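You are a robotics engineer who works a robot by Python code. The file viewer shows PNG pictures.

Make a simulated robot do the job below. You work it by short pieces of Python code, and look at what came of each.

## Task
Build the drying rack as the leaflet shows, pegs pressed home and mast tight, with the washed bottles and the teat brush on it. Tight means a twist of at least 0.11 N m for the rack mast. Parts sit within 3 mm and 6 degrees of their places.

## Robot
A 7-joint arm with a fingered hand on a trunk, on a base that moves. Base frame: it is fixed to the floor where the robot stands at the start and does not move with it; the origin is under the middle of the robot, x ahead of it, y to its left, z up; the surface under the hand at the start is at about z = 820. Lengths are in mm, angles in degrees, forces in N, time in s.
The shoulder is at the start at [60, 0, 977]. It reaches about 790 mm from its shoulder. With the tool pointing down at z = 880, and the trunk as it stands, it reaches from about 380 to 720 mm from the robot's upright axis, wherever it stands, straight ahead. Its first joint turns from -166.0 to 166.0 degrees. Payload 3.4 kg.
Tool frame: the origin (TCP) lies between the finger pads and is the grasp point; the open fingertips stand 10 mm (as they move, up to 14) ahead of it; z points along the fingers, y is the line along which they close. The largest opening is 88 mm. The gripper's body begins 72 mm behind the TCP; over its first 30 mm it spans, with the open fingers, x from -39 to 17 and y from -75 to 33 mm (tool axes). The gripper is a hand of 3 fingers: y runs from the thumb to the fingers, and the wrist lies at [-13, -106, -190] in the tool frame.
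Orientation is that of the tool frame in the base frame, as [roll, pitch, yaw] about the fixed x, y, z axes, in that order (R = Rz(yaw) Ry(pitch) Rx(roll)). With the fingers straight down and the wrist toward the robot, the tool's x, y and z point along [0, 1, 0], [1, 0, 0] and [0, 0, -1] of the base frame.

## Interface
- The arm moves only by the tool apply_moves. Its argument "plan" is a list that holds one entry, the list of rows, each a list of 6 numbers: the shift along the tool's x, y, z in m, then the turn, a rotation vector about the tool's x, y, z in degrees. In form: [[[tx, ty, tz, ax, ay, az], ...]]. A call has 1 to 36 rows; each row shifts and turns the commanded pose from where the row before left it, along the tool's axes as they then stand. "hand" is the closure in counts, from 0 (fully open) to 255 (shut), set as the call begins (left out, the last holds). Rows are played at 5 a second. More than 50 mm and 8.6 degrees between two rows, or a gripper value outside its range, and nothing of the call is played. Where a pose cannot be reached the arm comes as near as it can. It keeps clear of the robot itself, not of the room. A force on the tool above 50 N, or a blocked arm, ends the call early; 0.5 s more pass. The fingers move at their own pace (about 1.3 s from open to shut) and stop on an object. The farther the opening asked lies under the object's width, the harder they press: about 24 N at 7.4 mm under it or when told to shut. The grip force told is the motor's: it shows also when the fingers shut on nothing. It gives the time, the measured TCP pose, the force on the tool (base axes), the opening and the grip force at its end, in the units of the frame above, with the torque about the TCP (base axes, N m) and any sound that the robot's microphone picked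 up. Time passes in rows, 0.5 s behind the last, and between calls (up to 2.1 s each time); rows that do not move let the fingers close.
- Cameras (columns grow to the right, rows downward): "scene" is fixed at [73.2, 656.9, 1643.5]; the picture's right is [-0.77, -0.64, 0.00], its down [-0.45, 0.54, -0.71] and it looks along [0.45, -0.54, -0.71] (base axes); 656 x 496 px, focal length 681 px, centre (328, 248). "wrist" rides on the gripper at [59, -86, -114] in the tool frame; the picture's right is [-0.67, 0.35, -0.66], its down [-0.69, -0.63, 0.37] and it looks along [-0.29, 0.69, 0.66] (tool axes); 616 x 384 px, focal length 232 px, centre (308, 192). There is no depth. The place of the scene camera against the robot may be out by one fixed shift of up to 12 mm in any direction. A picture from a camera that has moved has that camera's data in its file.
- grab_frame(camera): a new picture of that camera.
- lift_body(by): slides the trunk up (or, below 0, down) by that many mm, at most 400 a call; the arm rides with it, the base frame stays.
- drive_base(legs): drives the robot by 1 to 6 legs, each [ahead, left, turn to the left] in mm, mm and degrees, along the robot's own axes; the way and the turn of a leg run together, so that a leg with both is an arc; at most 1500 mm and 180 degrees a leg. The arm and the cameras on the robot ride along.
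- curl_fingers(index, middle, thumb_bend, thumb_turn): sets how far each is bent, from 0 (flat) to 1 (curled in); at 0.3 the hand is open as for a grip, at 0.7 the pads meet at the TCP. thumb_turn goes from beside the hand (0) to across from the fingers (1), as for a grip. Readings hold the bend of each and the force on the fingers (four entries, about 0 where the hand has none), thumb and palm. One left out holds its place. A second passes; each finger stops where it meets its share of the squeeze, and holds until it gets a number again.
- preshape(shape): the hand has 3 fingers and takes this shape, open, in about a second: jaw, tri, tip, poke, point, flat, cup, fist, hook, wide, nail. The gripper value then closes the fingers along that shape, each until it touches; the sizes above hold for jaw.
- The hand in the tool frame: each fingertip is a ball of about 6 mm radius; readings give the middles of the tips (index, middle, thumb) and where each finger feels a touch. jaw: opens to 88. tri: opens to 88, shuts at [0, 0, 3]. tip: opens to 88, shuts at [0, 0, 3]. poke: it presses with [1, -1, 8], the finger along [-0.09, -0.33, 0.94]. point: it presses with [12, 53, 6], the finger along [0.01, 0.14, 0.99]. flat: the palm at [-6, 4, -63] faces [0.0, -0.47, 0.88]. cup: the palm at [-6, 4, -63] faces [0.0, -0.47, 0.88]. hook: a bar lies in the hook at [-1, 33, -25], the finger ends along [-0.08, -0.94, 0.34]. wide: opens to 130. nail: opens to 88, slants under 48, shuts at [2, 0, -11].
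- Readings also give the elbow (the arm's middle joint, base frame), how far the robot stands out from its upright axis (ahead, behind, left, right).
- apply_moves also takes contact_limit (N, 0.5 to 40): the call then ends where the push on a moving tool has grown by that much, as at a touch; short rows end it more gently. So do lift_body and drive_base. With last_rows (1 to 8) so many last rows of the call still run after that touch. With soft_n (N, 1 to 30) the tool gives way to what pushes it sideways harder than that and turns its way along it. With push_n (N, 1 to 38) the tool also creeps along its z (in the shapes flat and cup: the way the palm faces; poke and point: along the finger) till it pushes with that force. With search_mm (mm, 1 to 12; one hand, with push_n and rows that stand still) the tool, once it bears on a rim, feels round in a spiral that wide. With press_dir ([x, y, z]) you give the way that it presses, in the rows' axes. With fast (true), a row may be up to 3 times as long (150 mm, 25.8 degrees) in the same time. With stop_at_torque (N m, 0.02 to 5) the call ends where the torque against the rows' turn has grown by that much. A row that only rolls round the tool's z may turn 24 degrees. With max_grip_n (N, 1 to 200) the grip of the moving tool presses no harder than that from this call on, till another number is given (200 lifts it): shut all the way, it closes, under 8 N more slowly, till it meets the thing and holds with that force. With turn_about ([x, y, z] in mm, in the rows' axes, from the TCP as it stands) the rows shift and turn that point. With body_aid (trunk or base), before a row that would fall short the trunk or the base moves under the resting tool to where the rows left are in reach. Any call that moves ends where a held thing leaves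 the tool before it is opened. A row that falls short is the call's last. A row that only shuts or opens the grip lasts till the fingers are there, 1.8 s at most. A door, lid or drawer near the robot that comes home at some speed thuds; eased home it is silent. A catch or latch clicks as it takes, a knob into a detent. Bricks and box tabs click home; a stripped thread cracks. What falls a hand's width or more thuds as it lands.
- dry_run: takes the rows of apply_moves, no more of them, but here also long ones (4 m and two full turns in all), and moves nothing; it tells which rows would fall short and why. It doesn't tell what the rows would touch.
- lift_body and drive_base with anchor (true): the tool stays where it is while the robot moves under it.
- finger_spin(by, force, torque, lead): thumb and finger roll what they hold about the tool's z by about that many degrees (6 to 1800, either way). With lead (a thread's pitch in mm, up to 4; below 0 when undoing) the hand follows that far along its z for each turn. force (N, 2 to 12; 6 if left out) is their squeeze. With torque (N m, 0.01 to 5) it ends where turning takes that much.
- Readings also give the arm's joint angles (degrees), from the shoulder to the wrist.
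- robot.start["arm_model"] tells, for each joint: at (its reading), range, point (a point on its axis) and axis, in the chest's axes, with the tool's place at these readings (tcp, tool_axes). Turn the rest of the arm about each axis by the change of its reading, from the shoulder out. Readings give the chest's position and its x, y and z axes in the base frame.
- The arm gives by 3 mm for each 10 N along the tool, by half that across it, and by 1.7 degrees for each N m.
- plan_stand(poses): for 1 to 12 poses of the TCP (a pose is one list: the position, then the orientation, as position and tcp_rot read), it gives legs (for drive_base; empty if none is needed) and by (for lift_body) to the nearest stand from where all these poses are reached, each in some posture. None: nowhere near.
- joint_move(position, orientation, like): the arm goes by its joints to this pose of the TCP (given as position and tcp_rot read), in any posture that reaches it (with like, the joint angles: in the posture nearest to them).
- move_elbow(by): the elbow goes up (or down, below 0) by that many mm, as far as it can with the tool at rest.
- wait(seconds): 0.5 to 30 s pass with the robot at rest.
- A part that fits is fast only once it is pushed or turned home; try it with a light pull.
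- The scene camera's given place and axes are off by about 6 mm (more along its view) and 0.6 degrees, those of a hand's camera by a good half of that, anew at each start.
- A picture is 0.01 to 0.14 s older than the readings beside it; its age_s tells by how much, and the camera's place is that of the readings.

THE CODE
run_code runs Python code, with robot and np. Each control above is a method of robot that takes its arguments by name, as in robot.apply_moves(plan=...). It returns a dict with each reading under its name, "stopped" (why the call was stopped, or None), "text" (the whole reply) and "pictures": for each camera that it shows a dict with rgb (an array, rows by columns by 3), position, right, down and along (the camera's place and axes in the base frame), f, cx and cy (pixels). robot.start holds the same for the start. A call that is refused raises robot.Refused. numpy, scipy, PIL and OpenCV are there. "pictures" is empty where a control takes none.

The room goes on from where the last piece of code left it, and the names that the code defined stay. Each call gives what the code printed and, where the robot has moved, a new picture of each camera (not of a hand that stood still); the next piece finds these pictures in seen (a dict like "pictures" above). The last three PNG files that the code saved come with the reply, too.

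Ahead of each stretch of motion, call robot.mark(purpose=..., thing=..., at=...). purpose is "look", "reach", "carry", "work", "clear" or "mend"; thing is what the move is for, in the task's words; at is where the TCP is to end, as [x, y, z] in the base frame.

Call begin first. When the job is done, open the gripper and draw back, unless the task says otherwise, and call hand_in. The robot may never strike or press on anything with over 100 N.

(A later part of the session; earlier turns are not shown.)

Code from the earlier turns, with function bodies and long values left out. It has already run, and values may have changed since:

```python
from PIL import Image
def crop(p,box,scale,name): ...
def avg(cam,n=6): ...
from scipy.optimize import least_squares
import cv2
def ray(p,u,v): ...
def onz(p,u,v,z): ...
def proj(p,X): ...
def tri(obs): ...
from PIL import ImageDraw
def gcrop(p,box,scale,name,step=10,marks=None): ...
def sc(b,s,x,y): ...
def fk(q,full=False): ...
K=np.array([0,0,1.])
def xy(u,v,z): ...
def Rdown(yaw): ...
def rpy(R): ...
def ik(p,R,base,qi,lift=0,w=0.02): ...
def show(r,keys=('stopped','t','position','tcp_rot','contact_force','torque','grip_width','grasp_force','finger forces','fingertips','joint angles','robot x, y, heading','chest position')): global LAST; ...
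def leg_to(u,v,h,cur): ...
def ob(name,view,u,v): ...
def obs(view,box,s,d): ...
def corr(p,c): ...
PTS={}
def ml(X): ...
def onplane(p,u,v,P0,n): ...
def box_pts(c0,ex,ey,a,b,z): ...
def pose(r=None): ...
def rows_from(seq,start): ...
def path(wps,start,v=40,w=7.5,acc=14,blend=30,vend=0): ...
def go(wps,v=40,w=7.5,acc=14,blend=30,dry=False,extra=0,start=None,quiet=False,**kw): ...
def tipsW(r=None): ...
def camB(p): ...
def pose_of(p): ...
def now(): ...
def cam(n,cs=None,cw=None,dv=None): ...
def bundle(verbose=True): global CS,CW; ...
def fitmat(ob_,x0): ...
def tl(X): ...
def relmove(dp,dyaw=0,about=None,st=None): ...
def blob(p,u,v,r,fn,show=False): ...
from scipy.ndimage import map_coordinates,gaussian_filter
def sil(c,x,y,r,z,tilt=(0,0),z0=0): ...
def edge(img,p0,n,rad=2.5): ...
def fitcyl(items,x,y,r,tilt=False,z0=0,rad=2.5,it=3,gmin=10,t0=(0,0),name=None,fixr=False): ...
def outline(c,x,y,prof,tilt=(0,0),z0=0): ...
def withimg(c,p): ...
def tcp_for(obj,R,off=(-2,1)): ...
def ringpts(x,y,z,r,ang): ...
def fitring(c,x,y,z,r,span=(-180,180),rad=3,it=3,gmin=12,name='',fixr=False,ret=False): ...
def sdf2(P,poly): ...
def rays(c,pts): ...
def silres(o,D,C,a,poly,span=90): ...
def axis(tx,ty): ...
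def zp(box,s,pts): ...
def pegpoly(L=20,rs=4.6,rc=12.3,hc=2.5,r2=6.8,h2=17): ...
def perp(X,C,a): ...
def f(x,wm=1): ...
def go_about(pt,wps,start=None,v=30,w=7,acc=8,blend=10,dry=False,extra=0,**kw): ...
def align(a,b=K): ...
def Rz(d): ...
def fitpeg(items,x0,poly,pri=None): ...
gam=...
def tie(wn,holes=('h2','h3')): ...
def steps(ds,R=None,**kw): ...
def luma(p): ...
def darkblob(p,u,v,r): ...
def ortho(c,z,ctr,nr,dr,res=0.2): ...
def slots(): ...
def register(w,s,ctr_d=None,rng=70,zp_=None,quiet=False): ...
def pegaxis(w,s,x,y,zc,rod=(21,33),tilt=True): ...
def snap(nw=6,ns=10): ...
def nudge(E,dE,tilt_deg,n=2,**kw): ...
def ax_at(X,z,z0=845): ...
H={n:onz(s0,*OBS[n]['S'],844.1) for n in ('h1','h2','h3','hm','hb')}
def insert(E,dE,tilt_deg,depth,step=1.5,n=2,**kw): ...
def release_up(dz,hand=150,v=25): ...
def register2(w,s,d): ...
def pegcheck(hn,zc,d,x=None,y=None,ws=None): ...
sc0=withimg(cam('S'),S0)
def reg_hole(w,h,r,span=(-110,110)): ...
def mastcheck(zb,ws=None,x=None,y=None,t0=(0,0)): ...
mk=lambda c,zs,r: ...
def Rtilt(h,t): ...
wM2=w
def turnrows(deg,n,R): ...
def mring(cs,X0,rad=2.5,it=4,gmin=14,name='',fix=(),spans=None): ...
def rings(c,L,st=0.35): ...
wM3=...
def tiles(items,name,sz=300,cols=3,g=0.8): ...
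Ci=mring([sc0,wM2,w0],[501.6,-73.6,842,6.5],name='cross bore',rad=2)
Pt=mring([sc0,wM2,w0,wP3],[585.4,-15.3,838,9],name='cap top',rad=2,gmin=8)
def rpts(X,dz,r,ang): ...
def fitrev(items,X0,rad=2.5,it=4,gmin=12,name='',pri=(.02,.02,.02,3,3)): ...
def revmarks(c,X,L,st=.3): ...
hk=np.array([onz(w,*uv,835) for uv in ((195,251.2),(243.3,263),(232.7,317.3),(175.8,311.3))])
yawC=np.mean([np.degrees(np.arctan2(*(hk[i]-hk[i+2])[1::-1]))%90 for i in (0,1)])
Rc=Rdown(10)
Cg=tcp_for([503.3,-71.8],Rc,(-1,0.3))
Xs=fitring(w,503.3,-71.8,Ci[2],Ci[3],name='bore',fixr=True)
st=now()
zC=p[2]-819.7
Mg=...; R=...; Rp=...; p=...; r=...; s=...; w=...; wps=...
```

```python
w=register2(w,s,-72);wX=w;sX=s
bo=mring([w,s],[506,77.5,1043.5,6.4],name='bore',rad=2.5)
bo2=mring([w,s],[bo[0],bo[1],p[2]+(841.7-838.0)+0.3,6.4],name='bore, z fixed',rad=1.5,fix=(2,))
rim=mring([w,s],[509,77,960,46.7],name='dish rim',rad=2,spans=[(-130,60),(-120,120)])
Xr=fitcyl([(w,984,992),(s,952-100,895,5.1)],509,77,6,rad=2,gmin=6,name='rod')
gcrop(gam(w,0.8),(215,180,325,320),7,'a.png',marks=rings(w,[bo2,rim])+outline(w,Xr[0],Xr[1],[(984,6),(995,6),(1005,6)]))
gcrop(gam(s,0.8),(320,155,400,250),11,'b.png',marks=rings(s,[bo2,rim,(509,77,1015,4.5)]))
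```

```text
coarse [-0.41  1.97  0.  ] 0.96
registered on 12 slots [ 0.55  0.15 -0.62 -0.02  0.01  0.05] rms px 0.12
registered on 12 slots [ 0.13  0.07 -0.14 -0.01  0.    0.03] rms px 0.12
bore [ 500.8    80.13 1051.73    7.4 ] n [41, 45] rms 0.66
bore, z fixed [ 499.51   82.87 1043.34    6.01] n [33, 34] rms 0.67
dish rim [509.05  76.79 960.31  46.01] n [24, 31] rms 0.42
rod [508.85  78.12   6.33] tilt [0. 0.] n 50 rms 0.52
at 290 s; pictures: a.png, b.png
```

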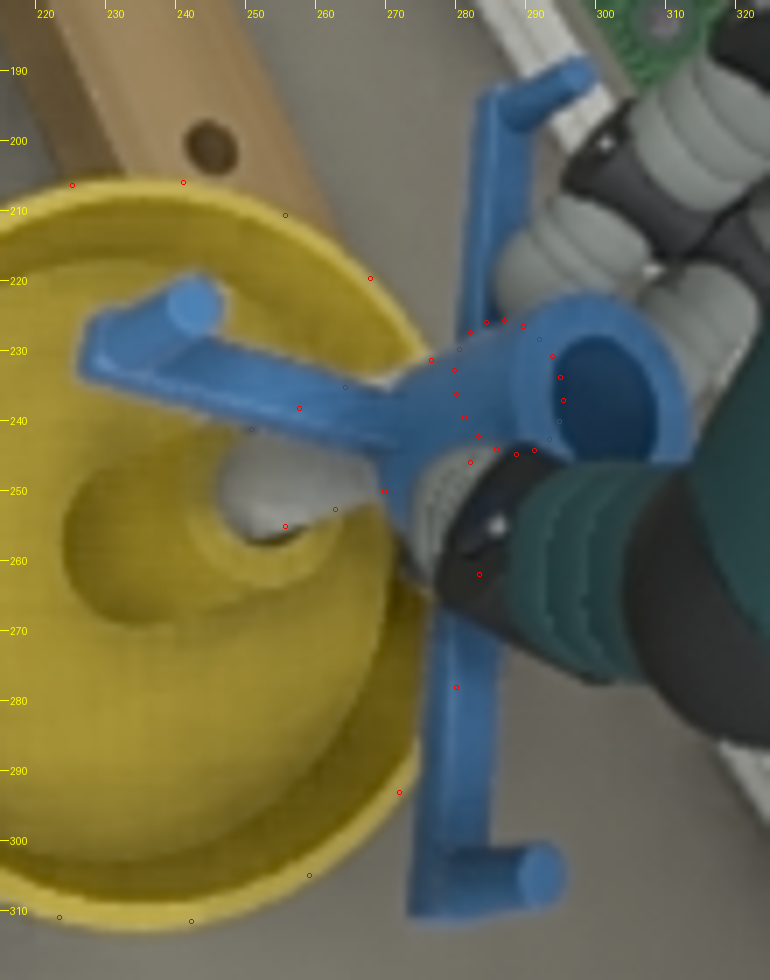

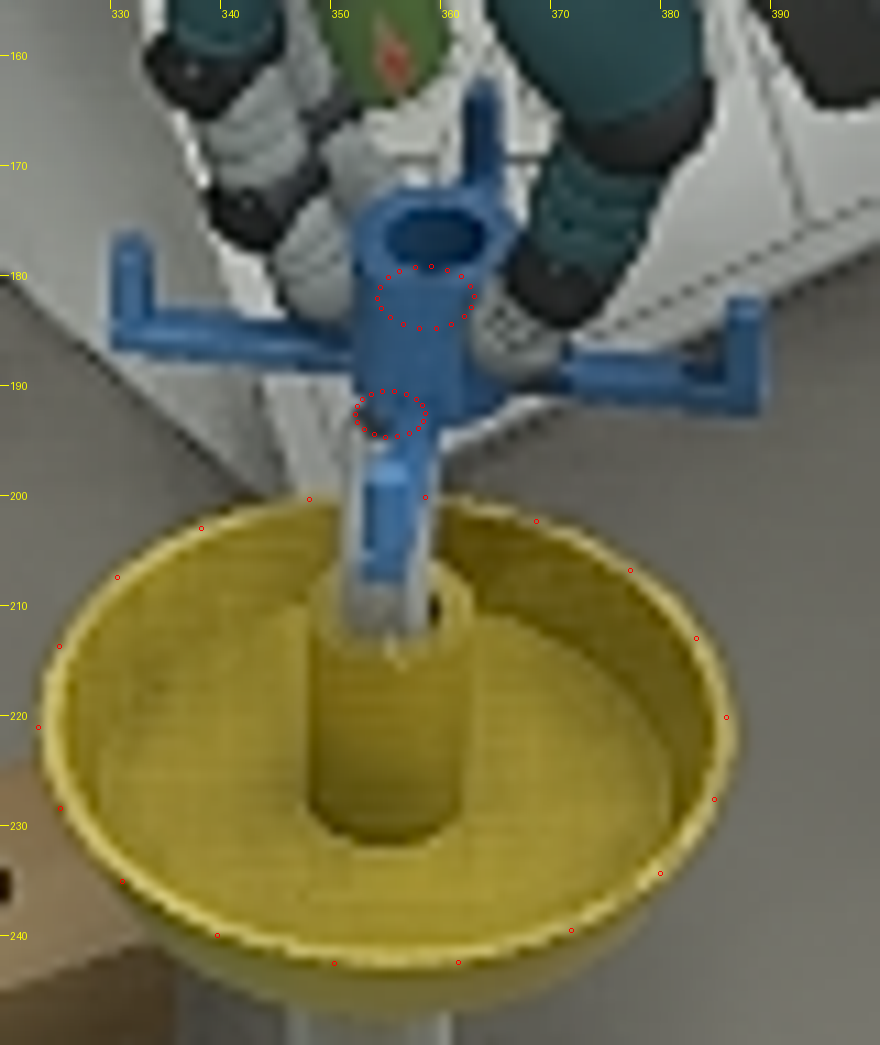

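```python
def crosspts(v):
    Rr=align(np.array([v[3],v[4],1.])/np.linalg.norm([v[3],v[4],1.]))
    a=np.array([v[3],v[4],1.]);a/=np.linalg.norm(a)
    e1=np.cross([0,1,0],a);e1/=np.linalg.norm(e1);e2=np.cross(a,e1)
    return np.array([v[:3]]+[v[:3]+a*v[6]+39.4*(np.cos(np.radians(v[5]+90*k))*e1+np.sin(np.radians(v[5]+90*k))*e2) for k in range(4)]+[v[:3]-22*a])
def fitcross(obs,v0,zs=1.0):
    v0=np.array(v0,float)
    f=lambda v:np.r_[np.concatenate([(proj(c,crosspts(v)[i])-uv)/sg for c,i,uv,sg in obs]),(v[2]-v0[2])/zs,(v[6]-v0[6])/1.0]
    r=least_squares(f,v0,x_scale=[1,1,1,.02,.02,1,1]);v=r.x
    print(v[:3],'tilt',np.degrees(v[3:5]),'yaw',v[5],'hook dz',v[6],'res',r.fun.round(1));return v
obs=[(w,0,(301.3,237.6),.4),(w,1,(297.3,190.7),.5),(w,2,(243,223.7),.4),(w,3,(292.3,305),.4),(s,0,(359.6,176.5),.3),(s,1,(332,177.2),.4),(s,2,(355,198),.4),(s,3,(387.8,183),.4),(s,4,(363.8,163.2),.4)]
v=fitcross(obs,[505,77,1043.5,0,0,27,-6.7]);print('bottom',crosspts(v)[5])
sl=mring([w,s],[508.5,76.3,981,11.1],name='sleeve top',rad=1.5,gmin=6,spans=[(-100,100),(-100,100)],fix=(2,3))
print('rod at sleeve top, wrist',onz(w,252.3,250.3,981))
Xr=fitcyl([(w,984,990),(s,852,895,5.1),(s,984,1000)],509,77,6,rad=2,gmin=6,name='rod',fixr=True)
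gcrop(gam(w,0.8),(215,180,325,320),7,'a.png',marks=rings(w,[(508.8,76.9,981,6),(508.8,76.9,992,6),sl])+list(proj(w,crosspts(v))))
```

```text
[ 505.82   73.51 1043.34] tilt [ 2.07 -0.57] yaw 28.660379288182686 hook dz -6.294573542640341 res [ 1.4  0.9  1.2 -0.9 -0.7 -0.6  0.9  1.9 -1.1  1.  -1.3  1.3 -1.   0.7 -0.9  0.4 -0.3  0.9 -0.2  0.4]
bottom [ 505.02   73.72 1021.35]
sleeve top [508.8  76.4 981.   11.1] n [26, 26] rms 0.58
rod at sleeve top, wrist [508.2   77.11 981.  ]
rod [508.13  78.83   6.  ] tilt [0. 0.] n 64 rms 0.54
at 290 s; pictures: a.png
```

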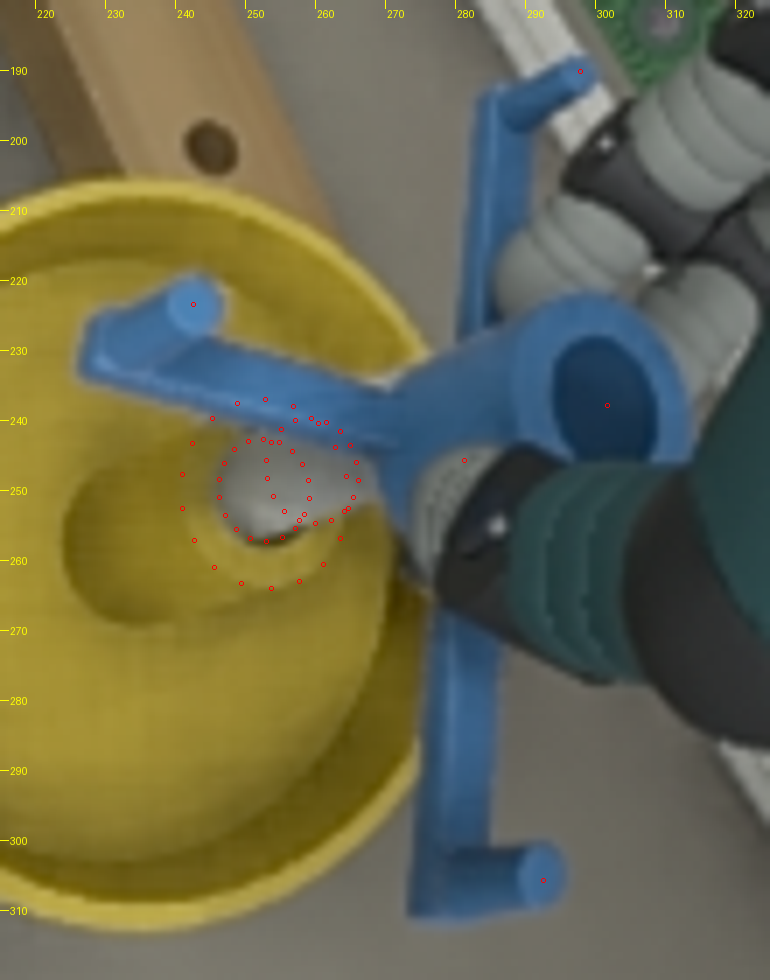

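```python
st=now();p0,R0=st
E=p0+R0@np.array([-2.6,-0.5,18.3])
Rn=Rz(-1.5)@align(axis(1.8,-0.5))@R0
print((Rn@R0.T)@np.array([v[3],v[4],1]))
loc=R0.T@(E-p0)
dz=np.cumsum([0.5,1.5,2.5,2.5,2.5,2.5,3,4,5,5,5,3,2,1.5,1.5,1.5]);print(dz[-1])
seq=[(E+[3.3,2.9,-d]-Rn@loc,Rn) for d in dz]
r=robot.apply_moves(plan=[rows_from(seq,st)],contact_limit=4);show(r)
p,R=now();print(p-p0,'cross underside',1021.35+p[2]-p0[2])
w,s,_=snap()
gcrop(gam(s,0.8),(300,150,420,300),6,'b.png')
```

```text
[ 0. -0.  1.]
43.5
t: 294.1 | position: [510.8, 82.9, 1000.0] | tcp_rot: [178.4, 0.5, 92.4] | contact_force: [-1.4, 1.7, 1.0] | torque: [0.03, -0.02, -0.02] | grip_width: 15.3 | grasp_force: 15.2 | finger forces: [7.7, 4.9, 0.1, 0.0, 13.1, 0.0] | fingertips: [[5.0, 11.7, 2.6], [-10.7, 14.2, 2.6], [1.4, -13.4, 2.0]] | touch: [[1.3, 8.3, 3.4], [-8.7, 10.0, 2.4], [0.5, -9.7, 2.5]] | joint angles: [-14.1, 1.0, -40.2, 104.4, 34.2, 49.4, -59.4] | joints allow a turn about the tool's z of: [160.0, -90.0] | robot x, y, heading: [74.4, 300.6, -14.2] | chest position: [73.5, 304.5, 975.8] | stopped in row 16: the force on the tool changed by as much as was asked; the commanded pose now lies on the row's line, as far along as the tool got
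[  4.63   3.64 -39.74] cross underside 981.6115404022096
at 294 s; pictures: scene, wrist, b.png
```

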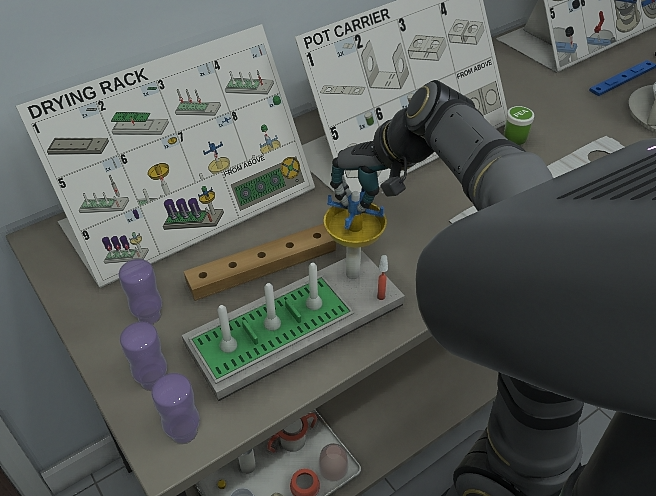

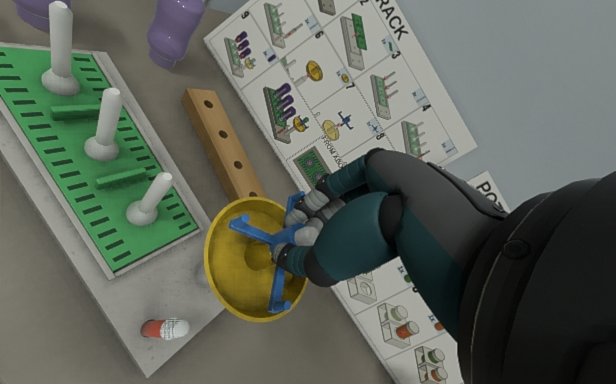

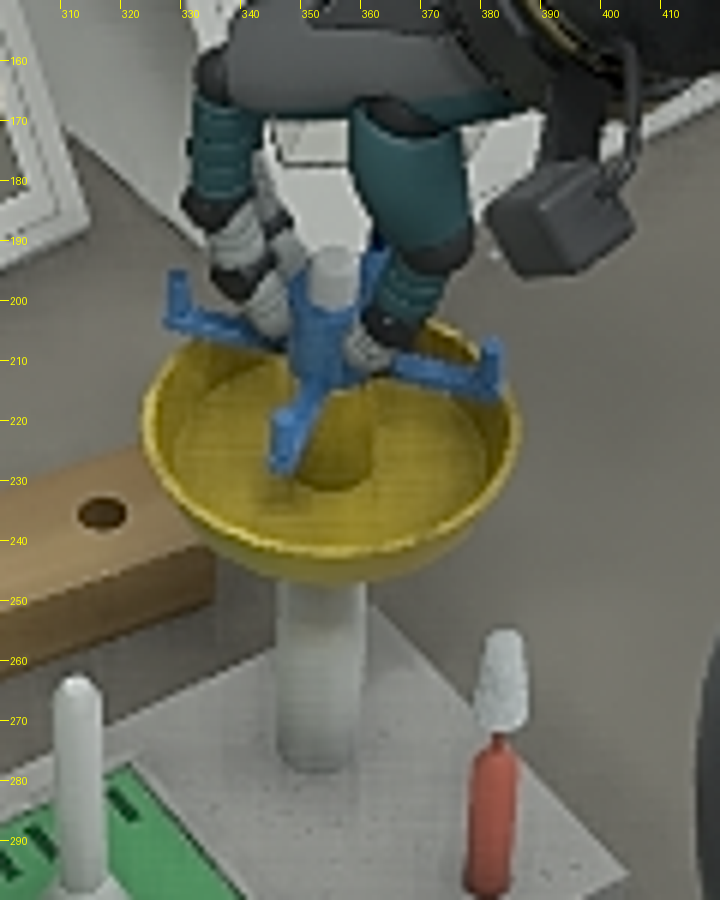

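```python
w=register2(w,s,-72)
v0=np.array([508.7,77,1003.3,0,0,20,-6.4])
gcrop(gam(w,0.8),(215,180,325,325),7,'a.png',marks=list(proj(w,crosspts(v0))))
gcrop(gam(s,0.8),(320,180,390,240),14,'b.png',marks=list(proj(s,crosspts(v0))))
for nm in ('h1','h2','h3'):
    h=H[nm];fitcyl([(w,875,925),(s,875,925)],h[0],h[1],6,name=nm)
```

```text
coarse [-0.17  1.9   0.  ] 0.96
registered on 12 slots [-0.15  0.16  0.34 -0.   -0.02  0.02] rms px 0.17
registered on 12 slots [ 0.03  0.1   0.12  0.01 -0.02  0.02] rms px 0.17
h1 [559.35 303.85   6.03] tilt [0. 0.] n 100 rms 0.35
h2 [537.09 235.08   6.09] tilt [0. 0.] n 100 rms 0.30
h3 [514.88 166.09   6.11] tilt [0. 0.] n 100 rms 0.35
at 294 s; pictures: a.png, b.png
```

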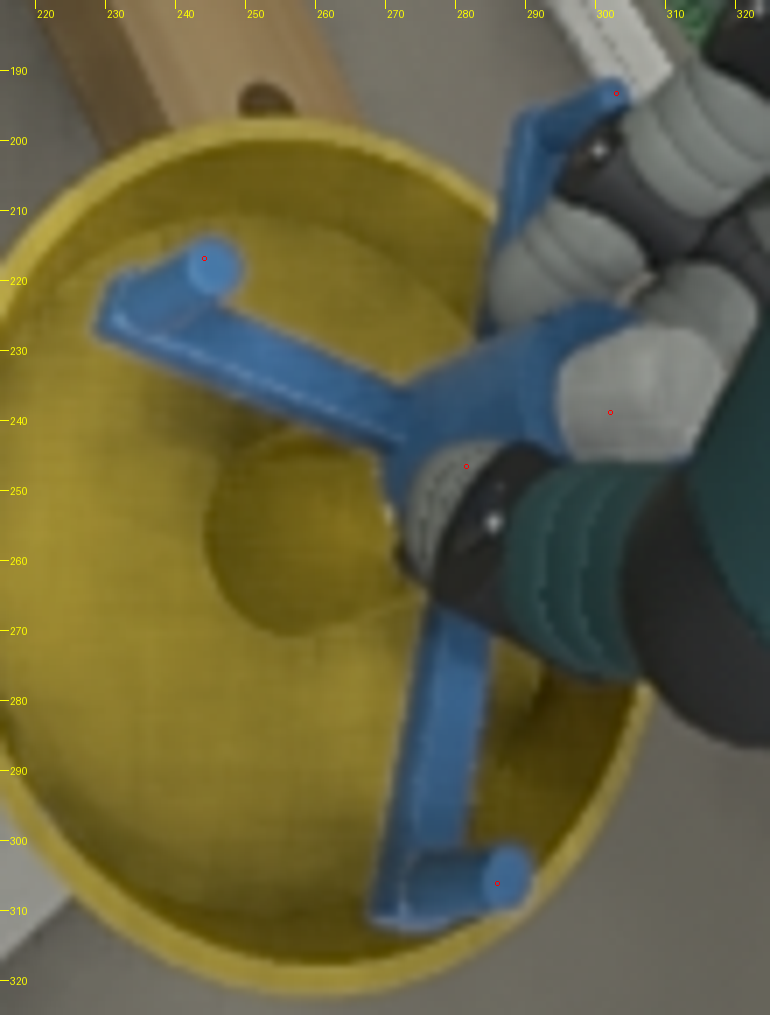

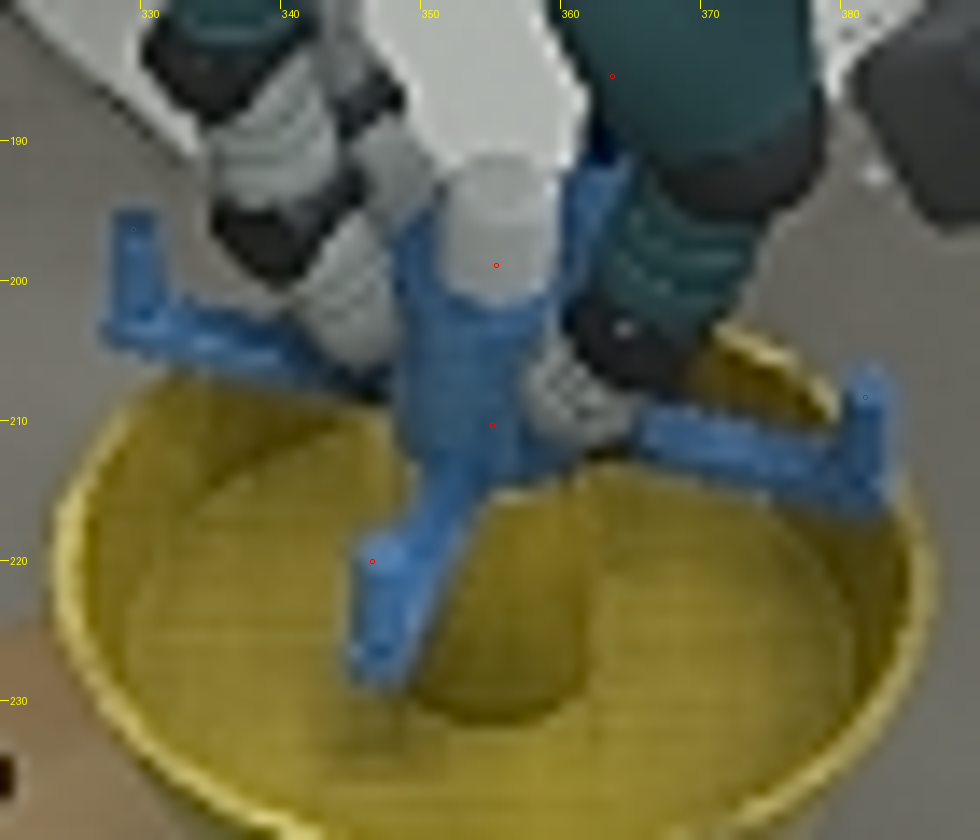

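```python
def crossyaw(w,s,y0,hs=(1,2,3),hw=(1,2,3),ctr=(508.8,77,1003.3)):
    """score the arms' blue pixels against yaw in ortho views"""
    out=[]
    for c in (w,s):
        img=c['rgb'].astype(float);bl=np.clip((img[...,2]-img[...,0])/(img[...,2]+img[...,0]+20),0,0.3)
        best=[]
        for yw in np.arange(y0-15,y0+15,0.25):
            P=[]
            for k in range(4):
                a=np.radians(yw+90*k);e=np.array([np.cos(a),np.sin(a),0]);n=np.array([-e[1],e[0],0])
                for o in (-2,0,2):
                    P+= [np.array(ctr)+e*q+n*o+K*(-19.5) for q in np.arange(18,41,2.)]+[np.array(ctr)+e*39.4+n*o+K*q for q in np.arange(-17,-6,1.5)]
            q=proj(c,np.array(P));best.append((map_coordinates(bl,[q[:,1]-.5,q[:,0]-.5],order=1).mean(),yw))
        b=np.array(best);wt=np.clip(b[:,0]-0.95*b[:,0].max(),0,None);out.append((wt*b[:,1]).sum()/wt.sum())
    return np.array(out)
print('before',crossyaw(w,s,21))
st=now();p0,R0=st
E=p0+R0@np.array([-2.6,-0.5,0]);loc=R0.T@(E-p0)
seq=[(E+np.array([-0.5,0.5,0.2])*k/2-Rz(3.0*k)@R0@loc,Rz(3.0*k)@R0) for k in (1,2)]
r=robot.apply_moves(plan=[rows_from(seq,st)]);show(r)
w,s,_=snap();w=register2(w,s,-72);print('after',crossyaw(w,s,26))
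```

```text
before [21.05 20.41]
t: 295.1 | position: [508.1, 80.9, 1000.5] | tcp_rot: [178.3, 0.6, 98.2] | contact_force: [1.8, 2.5, 0.8] | torque: [0.02, -0.01, -0.03] | grip_width: 15.0 | grasp_force: 8.5 | finger forces: [5.8, 3.2, 0.0, 0.0, 8.2, 0.0] | fingertips: [[5.0, 11.7, 2.6], [-10.7, 14.2, 2.6], [1.4, -13.4, 2.0]] | touch: [[3.3, 7.4, 3.0], [-9.2, 9.8, 2.5], [-0.1, -10.1, 1.6]] | joint angles: [-12.5, 3.3, -40.8, 102.5, 38.7, 54.1, -67.8] | joints allow a turn about the tool's z of: [170.0, -80.0] | robot x, y, heading: [74.4, 300.6, -14.2] | chest position: [73.7, 304.5, 975.8]
coarse [-0.8   1.57  0.  ] 0.96
registered on 12 slots [-0.3   0.18  0.41 -0.02  0.01  0.04] rms px 0.13
registered on 12 slots [-0.05  0.09  0.07  0.   -0.    0.02] rms px 0.12
after [26.91 26.41]
at 295 s; pictures: scene, wrist
```

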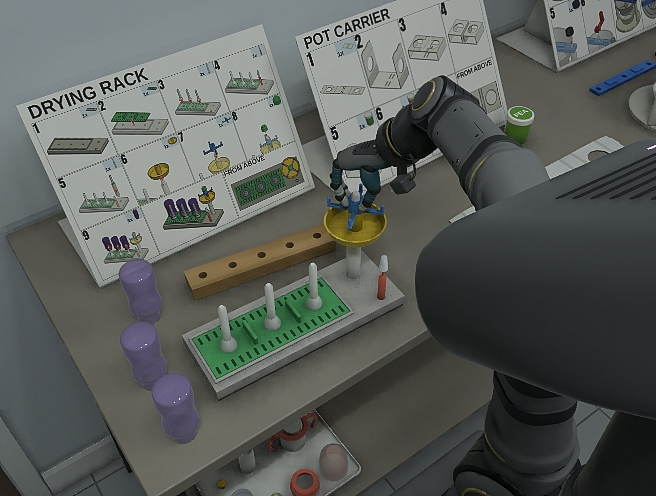

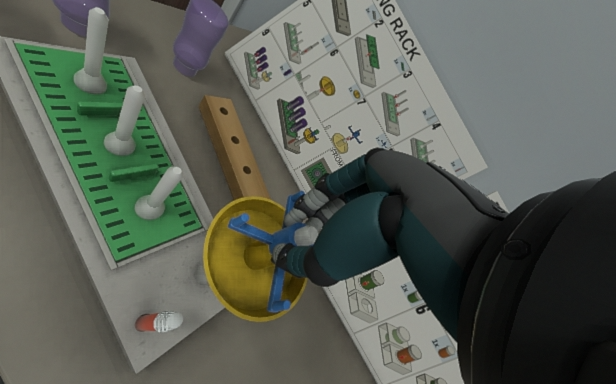

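```python
st=now();p,R=st
robot.mark(purpose='clear',thing='blue cross',at=list(map(float,p+K*36)))
seq=[(p,R)]*2+path([(p+K*36,R)],st,v=20,acc=8,vend=12)
r=robot.apply_moves(plan=[rows_from(seq,st)],hand=168);show(r)
w,s,_=snap();w=register2(w,s,-72);print('yaw',crossyaw(w,s,26));wY=w;sY=s
gcrop(gam(s,0.8),(310,170,400,260),9,'a.png',marks=list(proj(s,crosspts(np.array([508.8,77,1003.3,0,0,27,-6.4])))))
# top view of the cap's surroundings, x up, y left
def topview(c,z,ctr,h=80,res=0.25):
    a=np.arange(-h,h,res);X=np.stack(np.broadcast_arrays(ctr[0]-a[:,None],ctr[1]-a[None,:],z),-1).astype(float)
    q=proj(c,X.reshape(-1,3)).reshape(len(a),len(a),2).astype(np.float32)-0.5
    im=Image.fromarray(cv2.remap(gam(c,0.8)['rgb'],q[...,0],q[...,1],cv2.INTER_CUBIC));d=ImageDraw.Draw(im)
    for t in np.arange(-h,h,20):
        k=(t+h)/res;d.line([(k,0),(k,2*h/res)],fill=(255,255,0));d.line([(0,k),(2*h/res,k)],fill=(255,255,0));d.text((k+2,2),'%d'%(ctr[1]-t),fill=(255,0,0));d.text((2,k+2),'%d'%(ctr[0]-t),fill=(255,0,0))
    return np.array(im)
Image.fromarray(np.hstack([topview(c,845,(600,0)) for c in (wM2,sc0)])).save('b.png')
```

```text
t: 297.4 | position: [508.6, 82.6, 1036.7] | tcp_rot: [178.3, 0.6, 98.1] | contact_force: [-0.3, -0.8, 0.7] | torque: [-0.01, 0.0, 0.0] | grip_width: 29.1 | grasp_force: 0.0 | finger forces: [0.1, 0.0, 0.0, 0.0, 0.1, 0.1] | fingertips: [[5.5, 20.3, 3.2], [-10.3, 21.4, 3.9], [-0.3, -21.9, 3.3]] | joint angles: [-12.6, 2.2, -40.4, 96.8, 35.1, 58.9, -62.4] | joints allow a turn about the tool's z of: [160.0, -70.0] | robot x, y, heading: [74.4, 300.6, -14.2] | chest position: [73.7, 304.1, 975.8]
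coarse [1.02 1.51 0.  ] 0.95
registered on 11 slots [-0.67  0.24  0.84 -0.01  0.01 -0.01] rms px 0.08
registered on 12 slots [-0.29  0.1   0.34 -0.01 -0.    0.03] rms px 0.14
yaw [22.67 22.79]
at 297 s; pictures: scene, wrist, a.png, b.png
```

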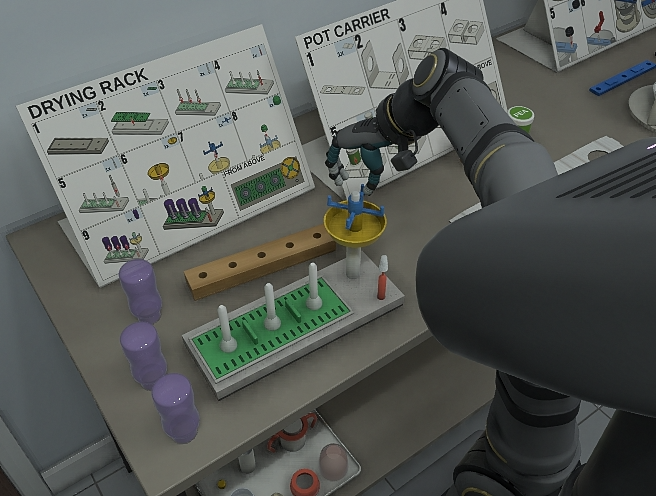

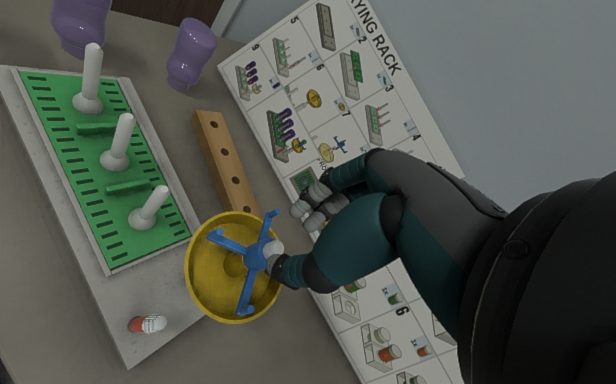

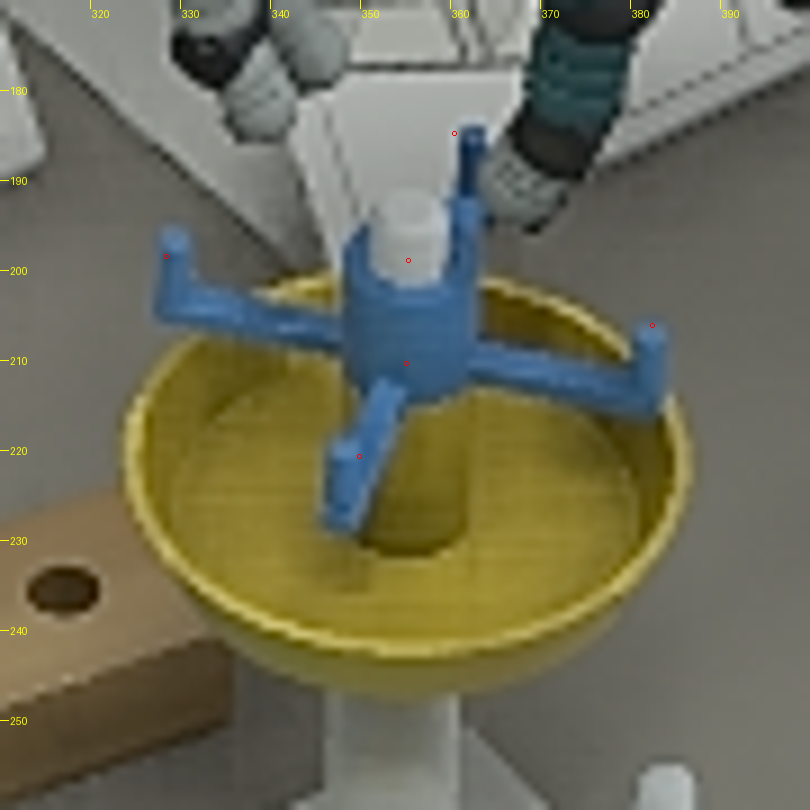

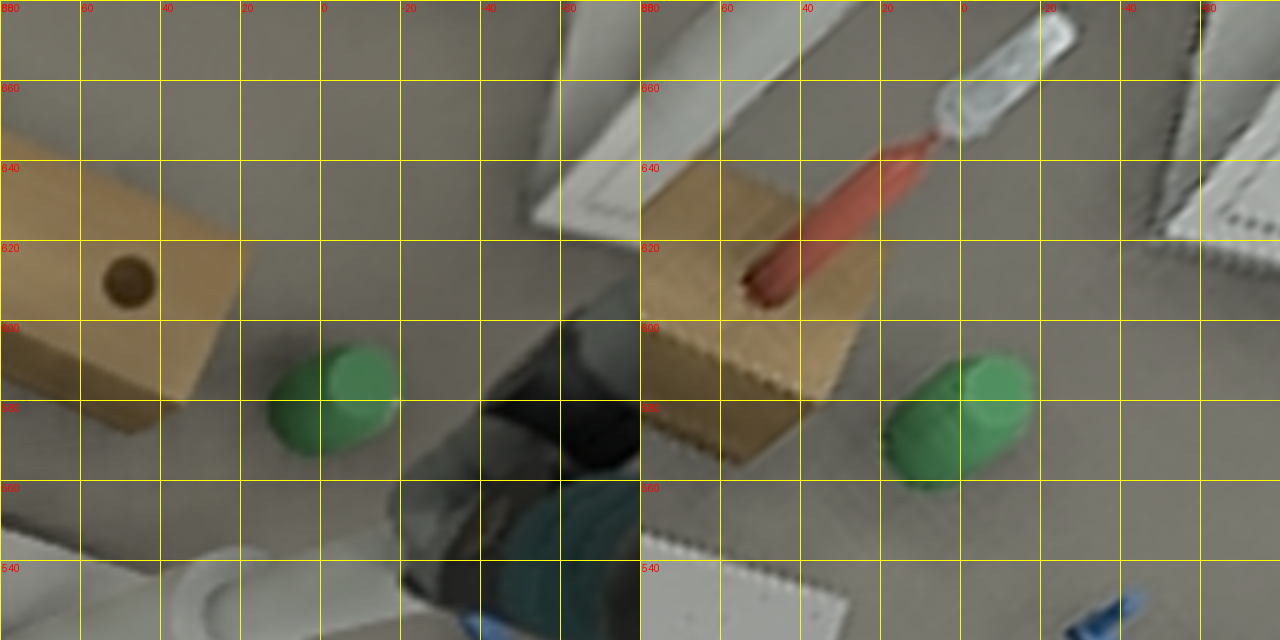

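```python
# rectify the leaflet's top view by its plane, found from two views
def uvs(c,box,k,name): gcrop(gam(c,0.8),box,k,name)
uvs(wM3,(170,85,285,140),11,'a.png')
img=wM3['rgb']
# tray corners in the top view: TL,TR,BR,BL
src=np.float32([[179.0,91.3],[277.4,100.2],[276.4,132.0],[182.7,129.6]])-0.5
print({k:PTS[k] for k in PTS if k.startswith('t')})
```

```text
{'tFR': array([529.7 ,  27.93, 845.28]), 'tFL': array([628.36, 333.4 , 845.16]), 'tNL': array([517.94, 368.88, 845.28]), 'tNR': array([419.71,  63.76, 845.33])}
at 297 s; pictures: a.png
```

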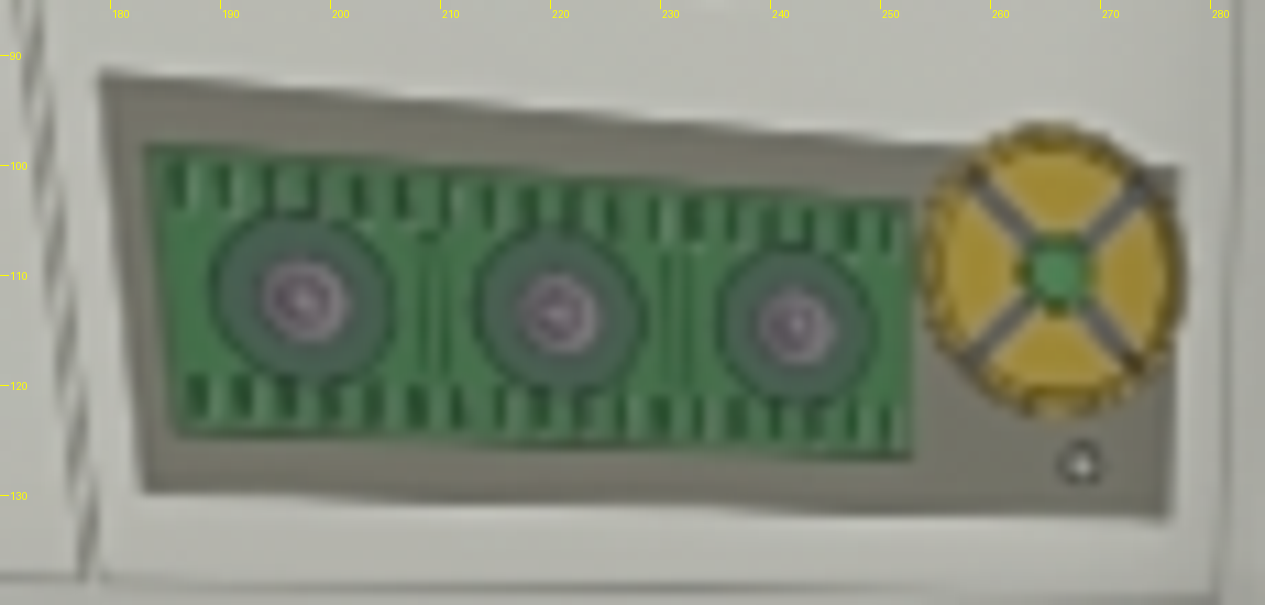

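```python
px=lambda x,y:[170+x/11,85+y/11]
src=np.float32([px(98,72),px(1181,165),px(1169,519),px(141,491)])
dst=np.float32([[0,116],[321,116],[321,0],[0,0]])
Hh=cv2.getPerspectiveTransform(src,dst)
q=cv2.perspectiveTransform(np.float32([[px(972,176),px(1140,183),px(1138,366),px(970,360),px(1055,270),px(1080,463),px(303,300),px(560,314),px(795,326)]]),Hh)[0]
print(q);print(np.degrees(np.arctan2(*(q[1]-q[3])[::-1])),np.degrees(np.arctan2(*(q[0]-q[2])[::-1])))
```

```text
[[250.46 107.24]
 [306.98 109.31]
 [308.13  50.83]
 [250.24  49.94]
 [278.56  80.06]
 [288.55  17.97]
 [ 48.6   57.25]
 [121.5   57.33]
 [193.26  57.65]]
46.298122 135.63354
at 297 s; pictures: none, as the robot has not moved
```

```python
st=now();p,R=st
Mr=np.array([508.2,79.2,0])
Rn=Rdown(-13)
robot.mark(purpose='mend',thing='blue cross',at=[508.2,79.2,989])
r=go([(Mr+K*1015,Rn),(Mr+K*989,Rn)],start=st,v=18,acc=7,blend=8,hand=130,extra=1)
w,s,_=snap();wr=dict(w);p,R=now();w=register2(w,s,-72);print('yaw',crossyaw(w,s,23))
shift=w['position']-wr['position'];print('shift',shift)
tip=p+shift+R@np.array(r['fingertips'][0]);d=tip[:2]-[508.8,77];print(tip,np.linalg.norm(d),np.degrees(np.arctan2(d[1],d[0])))
gcrop(gam(w,0.8),(215,170,335,330),6,'a.png',marks=list(proj(w,crosspts(np.array([508.8,77,1003.3,0,0,22.7,-6.4]))))+[proj(w,tip)])
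gcrop(gam(s,0.8),(310,170,400,260),9,'b.png',marks=[proj(s,tip)])
```

```text
t: 299.2 | position: [508.7, 80.2, 988.1] | tcp_rot: [179.9, 0.0, 77.2] | contact_force: [0.4, 0.0, 0.1] | torque: [-0.02, 0.02, -0.02] | grip_width: 42.6 | grasp_force: 0.0 | finger forces: [0.1, 0.0, 0.0, 0.0, 0.0, 0.1] | fingertips: [[5.0, 28.4, 3.7], [-8.6, 28.4, 4.1], [-0.6, -27.8, 3.3]] | joint angles: [-15.0, -1.8, -36.5, 108.5, 19.8, 40.1, -34.6] | joints allow a turn about the tool's z of: [150.0, -100.0] | robot x, y, heading: [74.4, 300.6, -14.2] | chest position: [73.7, 304.1, 975.8]
   rows 8 err [ 0.5  1.  -0.9]
coarse [-0.17  1.11  0.  ] 0.96
registered on 9 slots [-0.46  0.11  0.41  0.01  0.01 -0.01] rms px 0.09
registered on 10 slots [-0.2   0.1   0.31 -0.01 -0.02  0.02] rms px 0.15
yaw [22.25 23.64]
shift [ 0.31 -1.05 -0.98]
[537.41  77.04 983.6 ] 28.61282030139798 0.08963920431615242
at 299 s; pictures: scene, wrist, a.png, b.png
```

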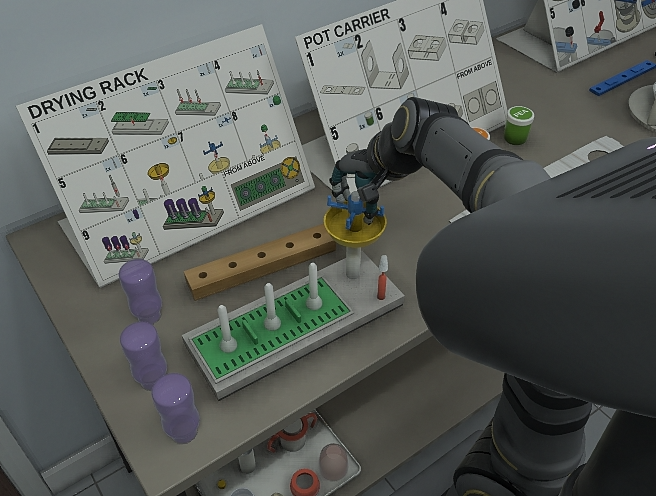

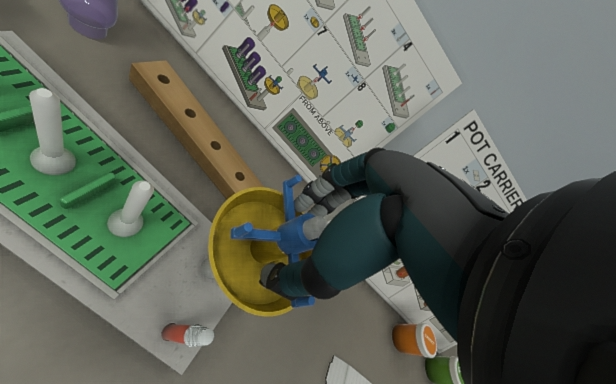

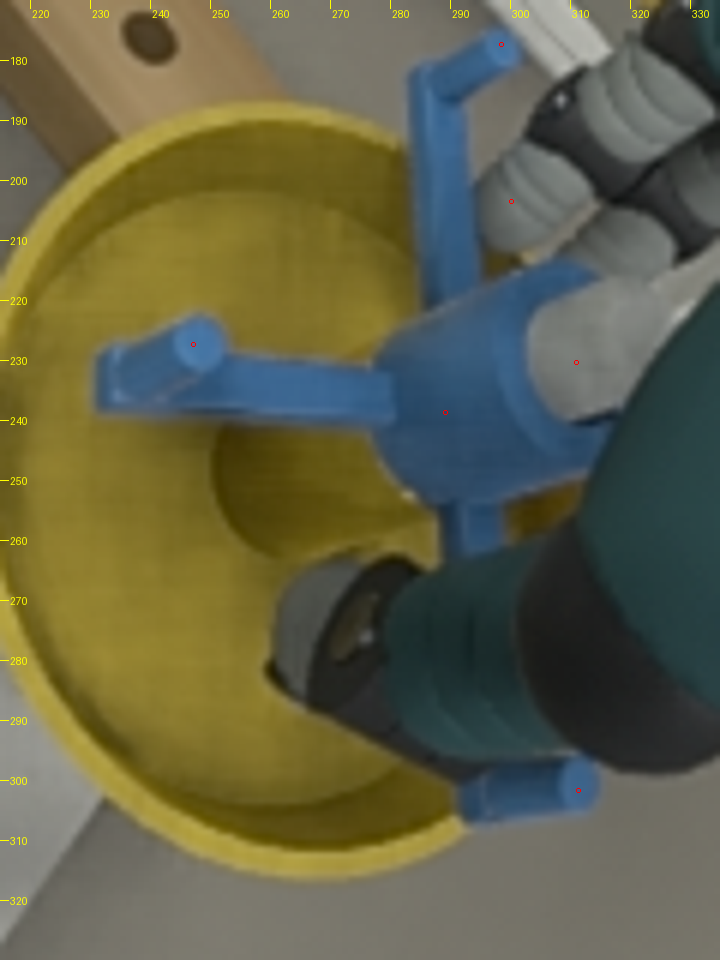

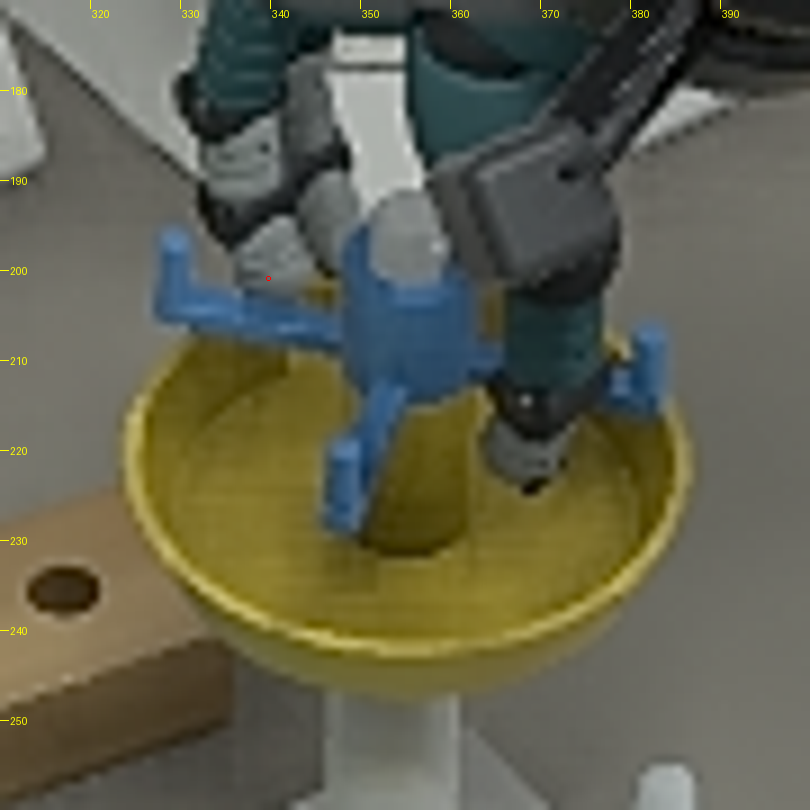

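```python
st=now();p0,R0=st
seq=[(p0,Rz(a)@R0) for a in (3.5,6.2,8.4,10)]
r=robot.apply_moves(plan=[rows_from(seq,st)]);show(r)
w,s,_=snap();w=register2(w,s,-72);yw=crossyaw(w,s,26);print('yaw',yw)
vv=np.array([508.8,77,1003.3,0,0,27.3,-6.4])
gcrop(gam(w,0.8),(215,170,335,330),6,'a.png',marks=list(proj(w,crosspts(vv))))
gcrop(gam(s,0.8),(310,170,400,260),9,'b.png',marks=list(proj(s,crosspts(vv))))
```

```text
t: 300.5 | position: [507.7, 78.9, 988.3] | tcp_rot: [-179.7, -0.2, 87.2] | contact_force: [-0.1, 0.4, -0.3] | torque: [-0.04, 0.0, -0.03] | grip_width: 42.6 | grasp_force: 0.1 | finger forces: [0.1, 0.0, 0.0, 0.0, 0.0, 0.0] | fingertips: [[5.0, 28.4, 3.7], [-8.6, 28.4, 4.1], [-0.6, -27.8, 3.3]] | joint angles: [-13.3, 1.3, -38.5, 105.7, 30.6, 46.6, -52.3] | joints allow a turn about the tool's z of: [160.0, -90.0] | robot x, y, heading: [74.4, 300.6, -14.2] | chest position: [73.7, 304.1, 975.8]
coarse [-0.65  2.05  0.  ] 0.95
registered on 10 slots [-0.6   0.15  0.49 -0.03  0.02  0.03] rms px 0.08
registered on 11 slots [-0.19  0.1   0.26 -0.02 -0.01  0.04] rms px 0.14
yaw [28.16 27.97]
at 300 s; pictures: scene, wrist, a.png, b.png
```

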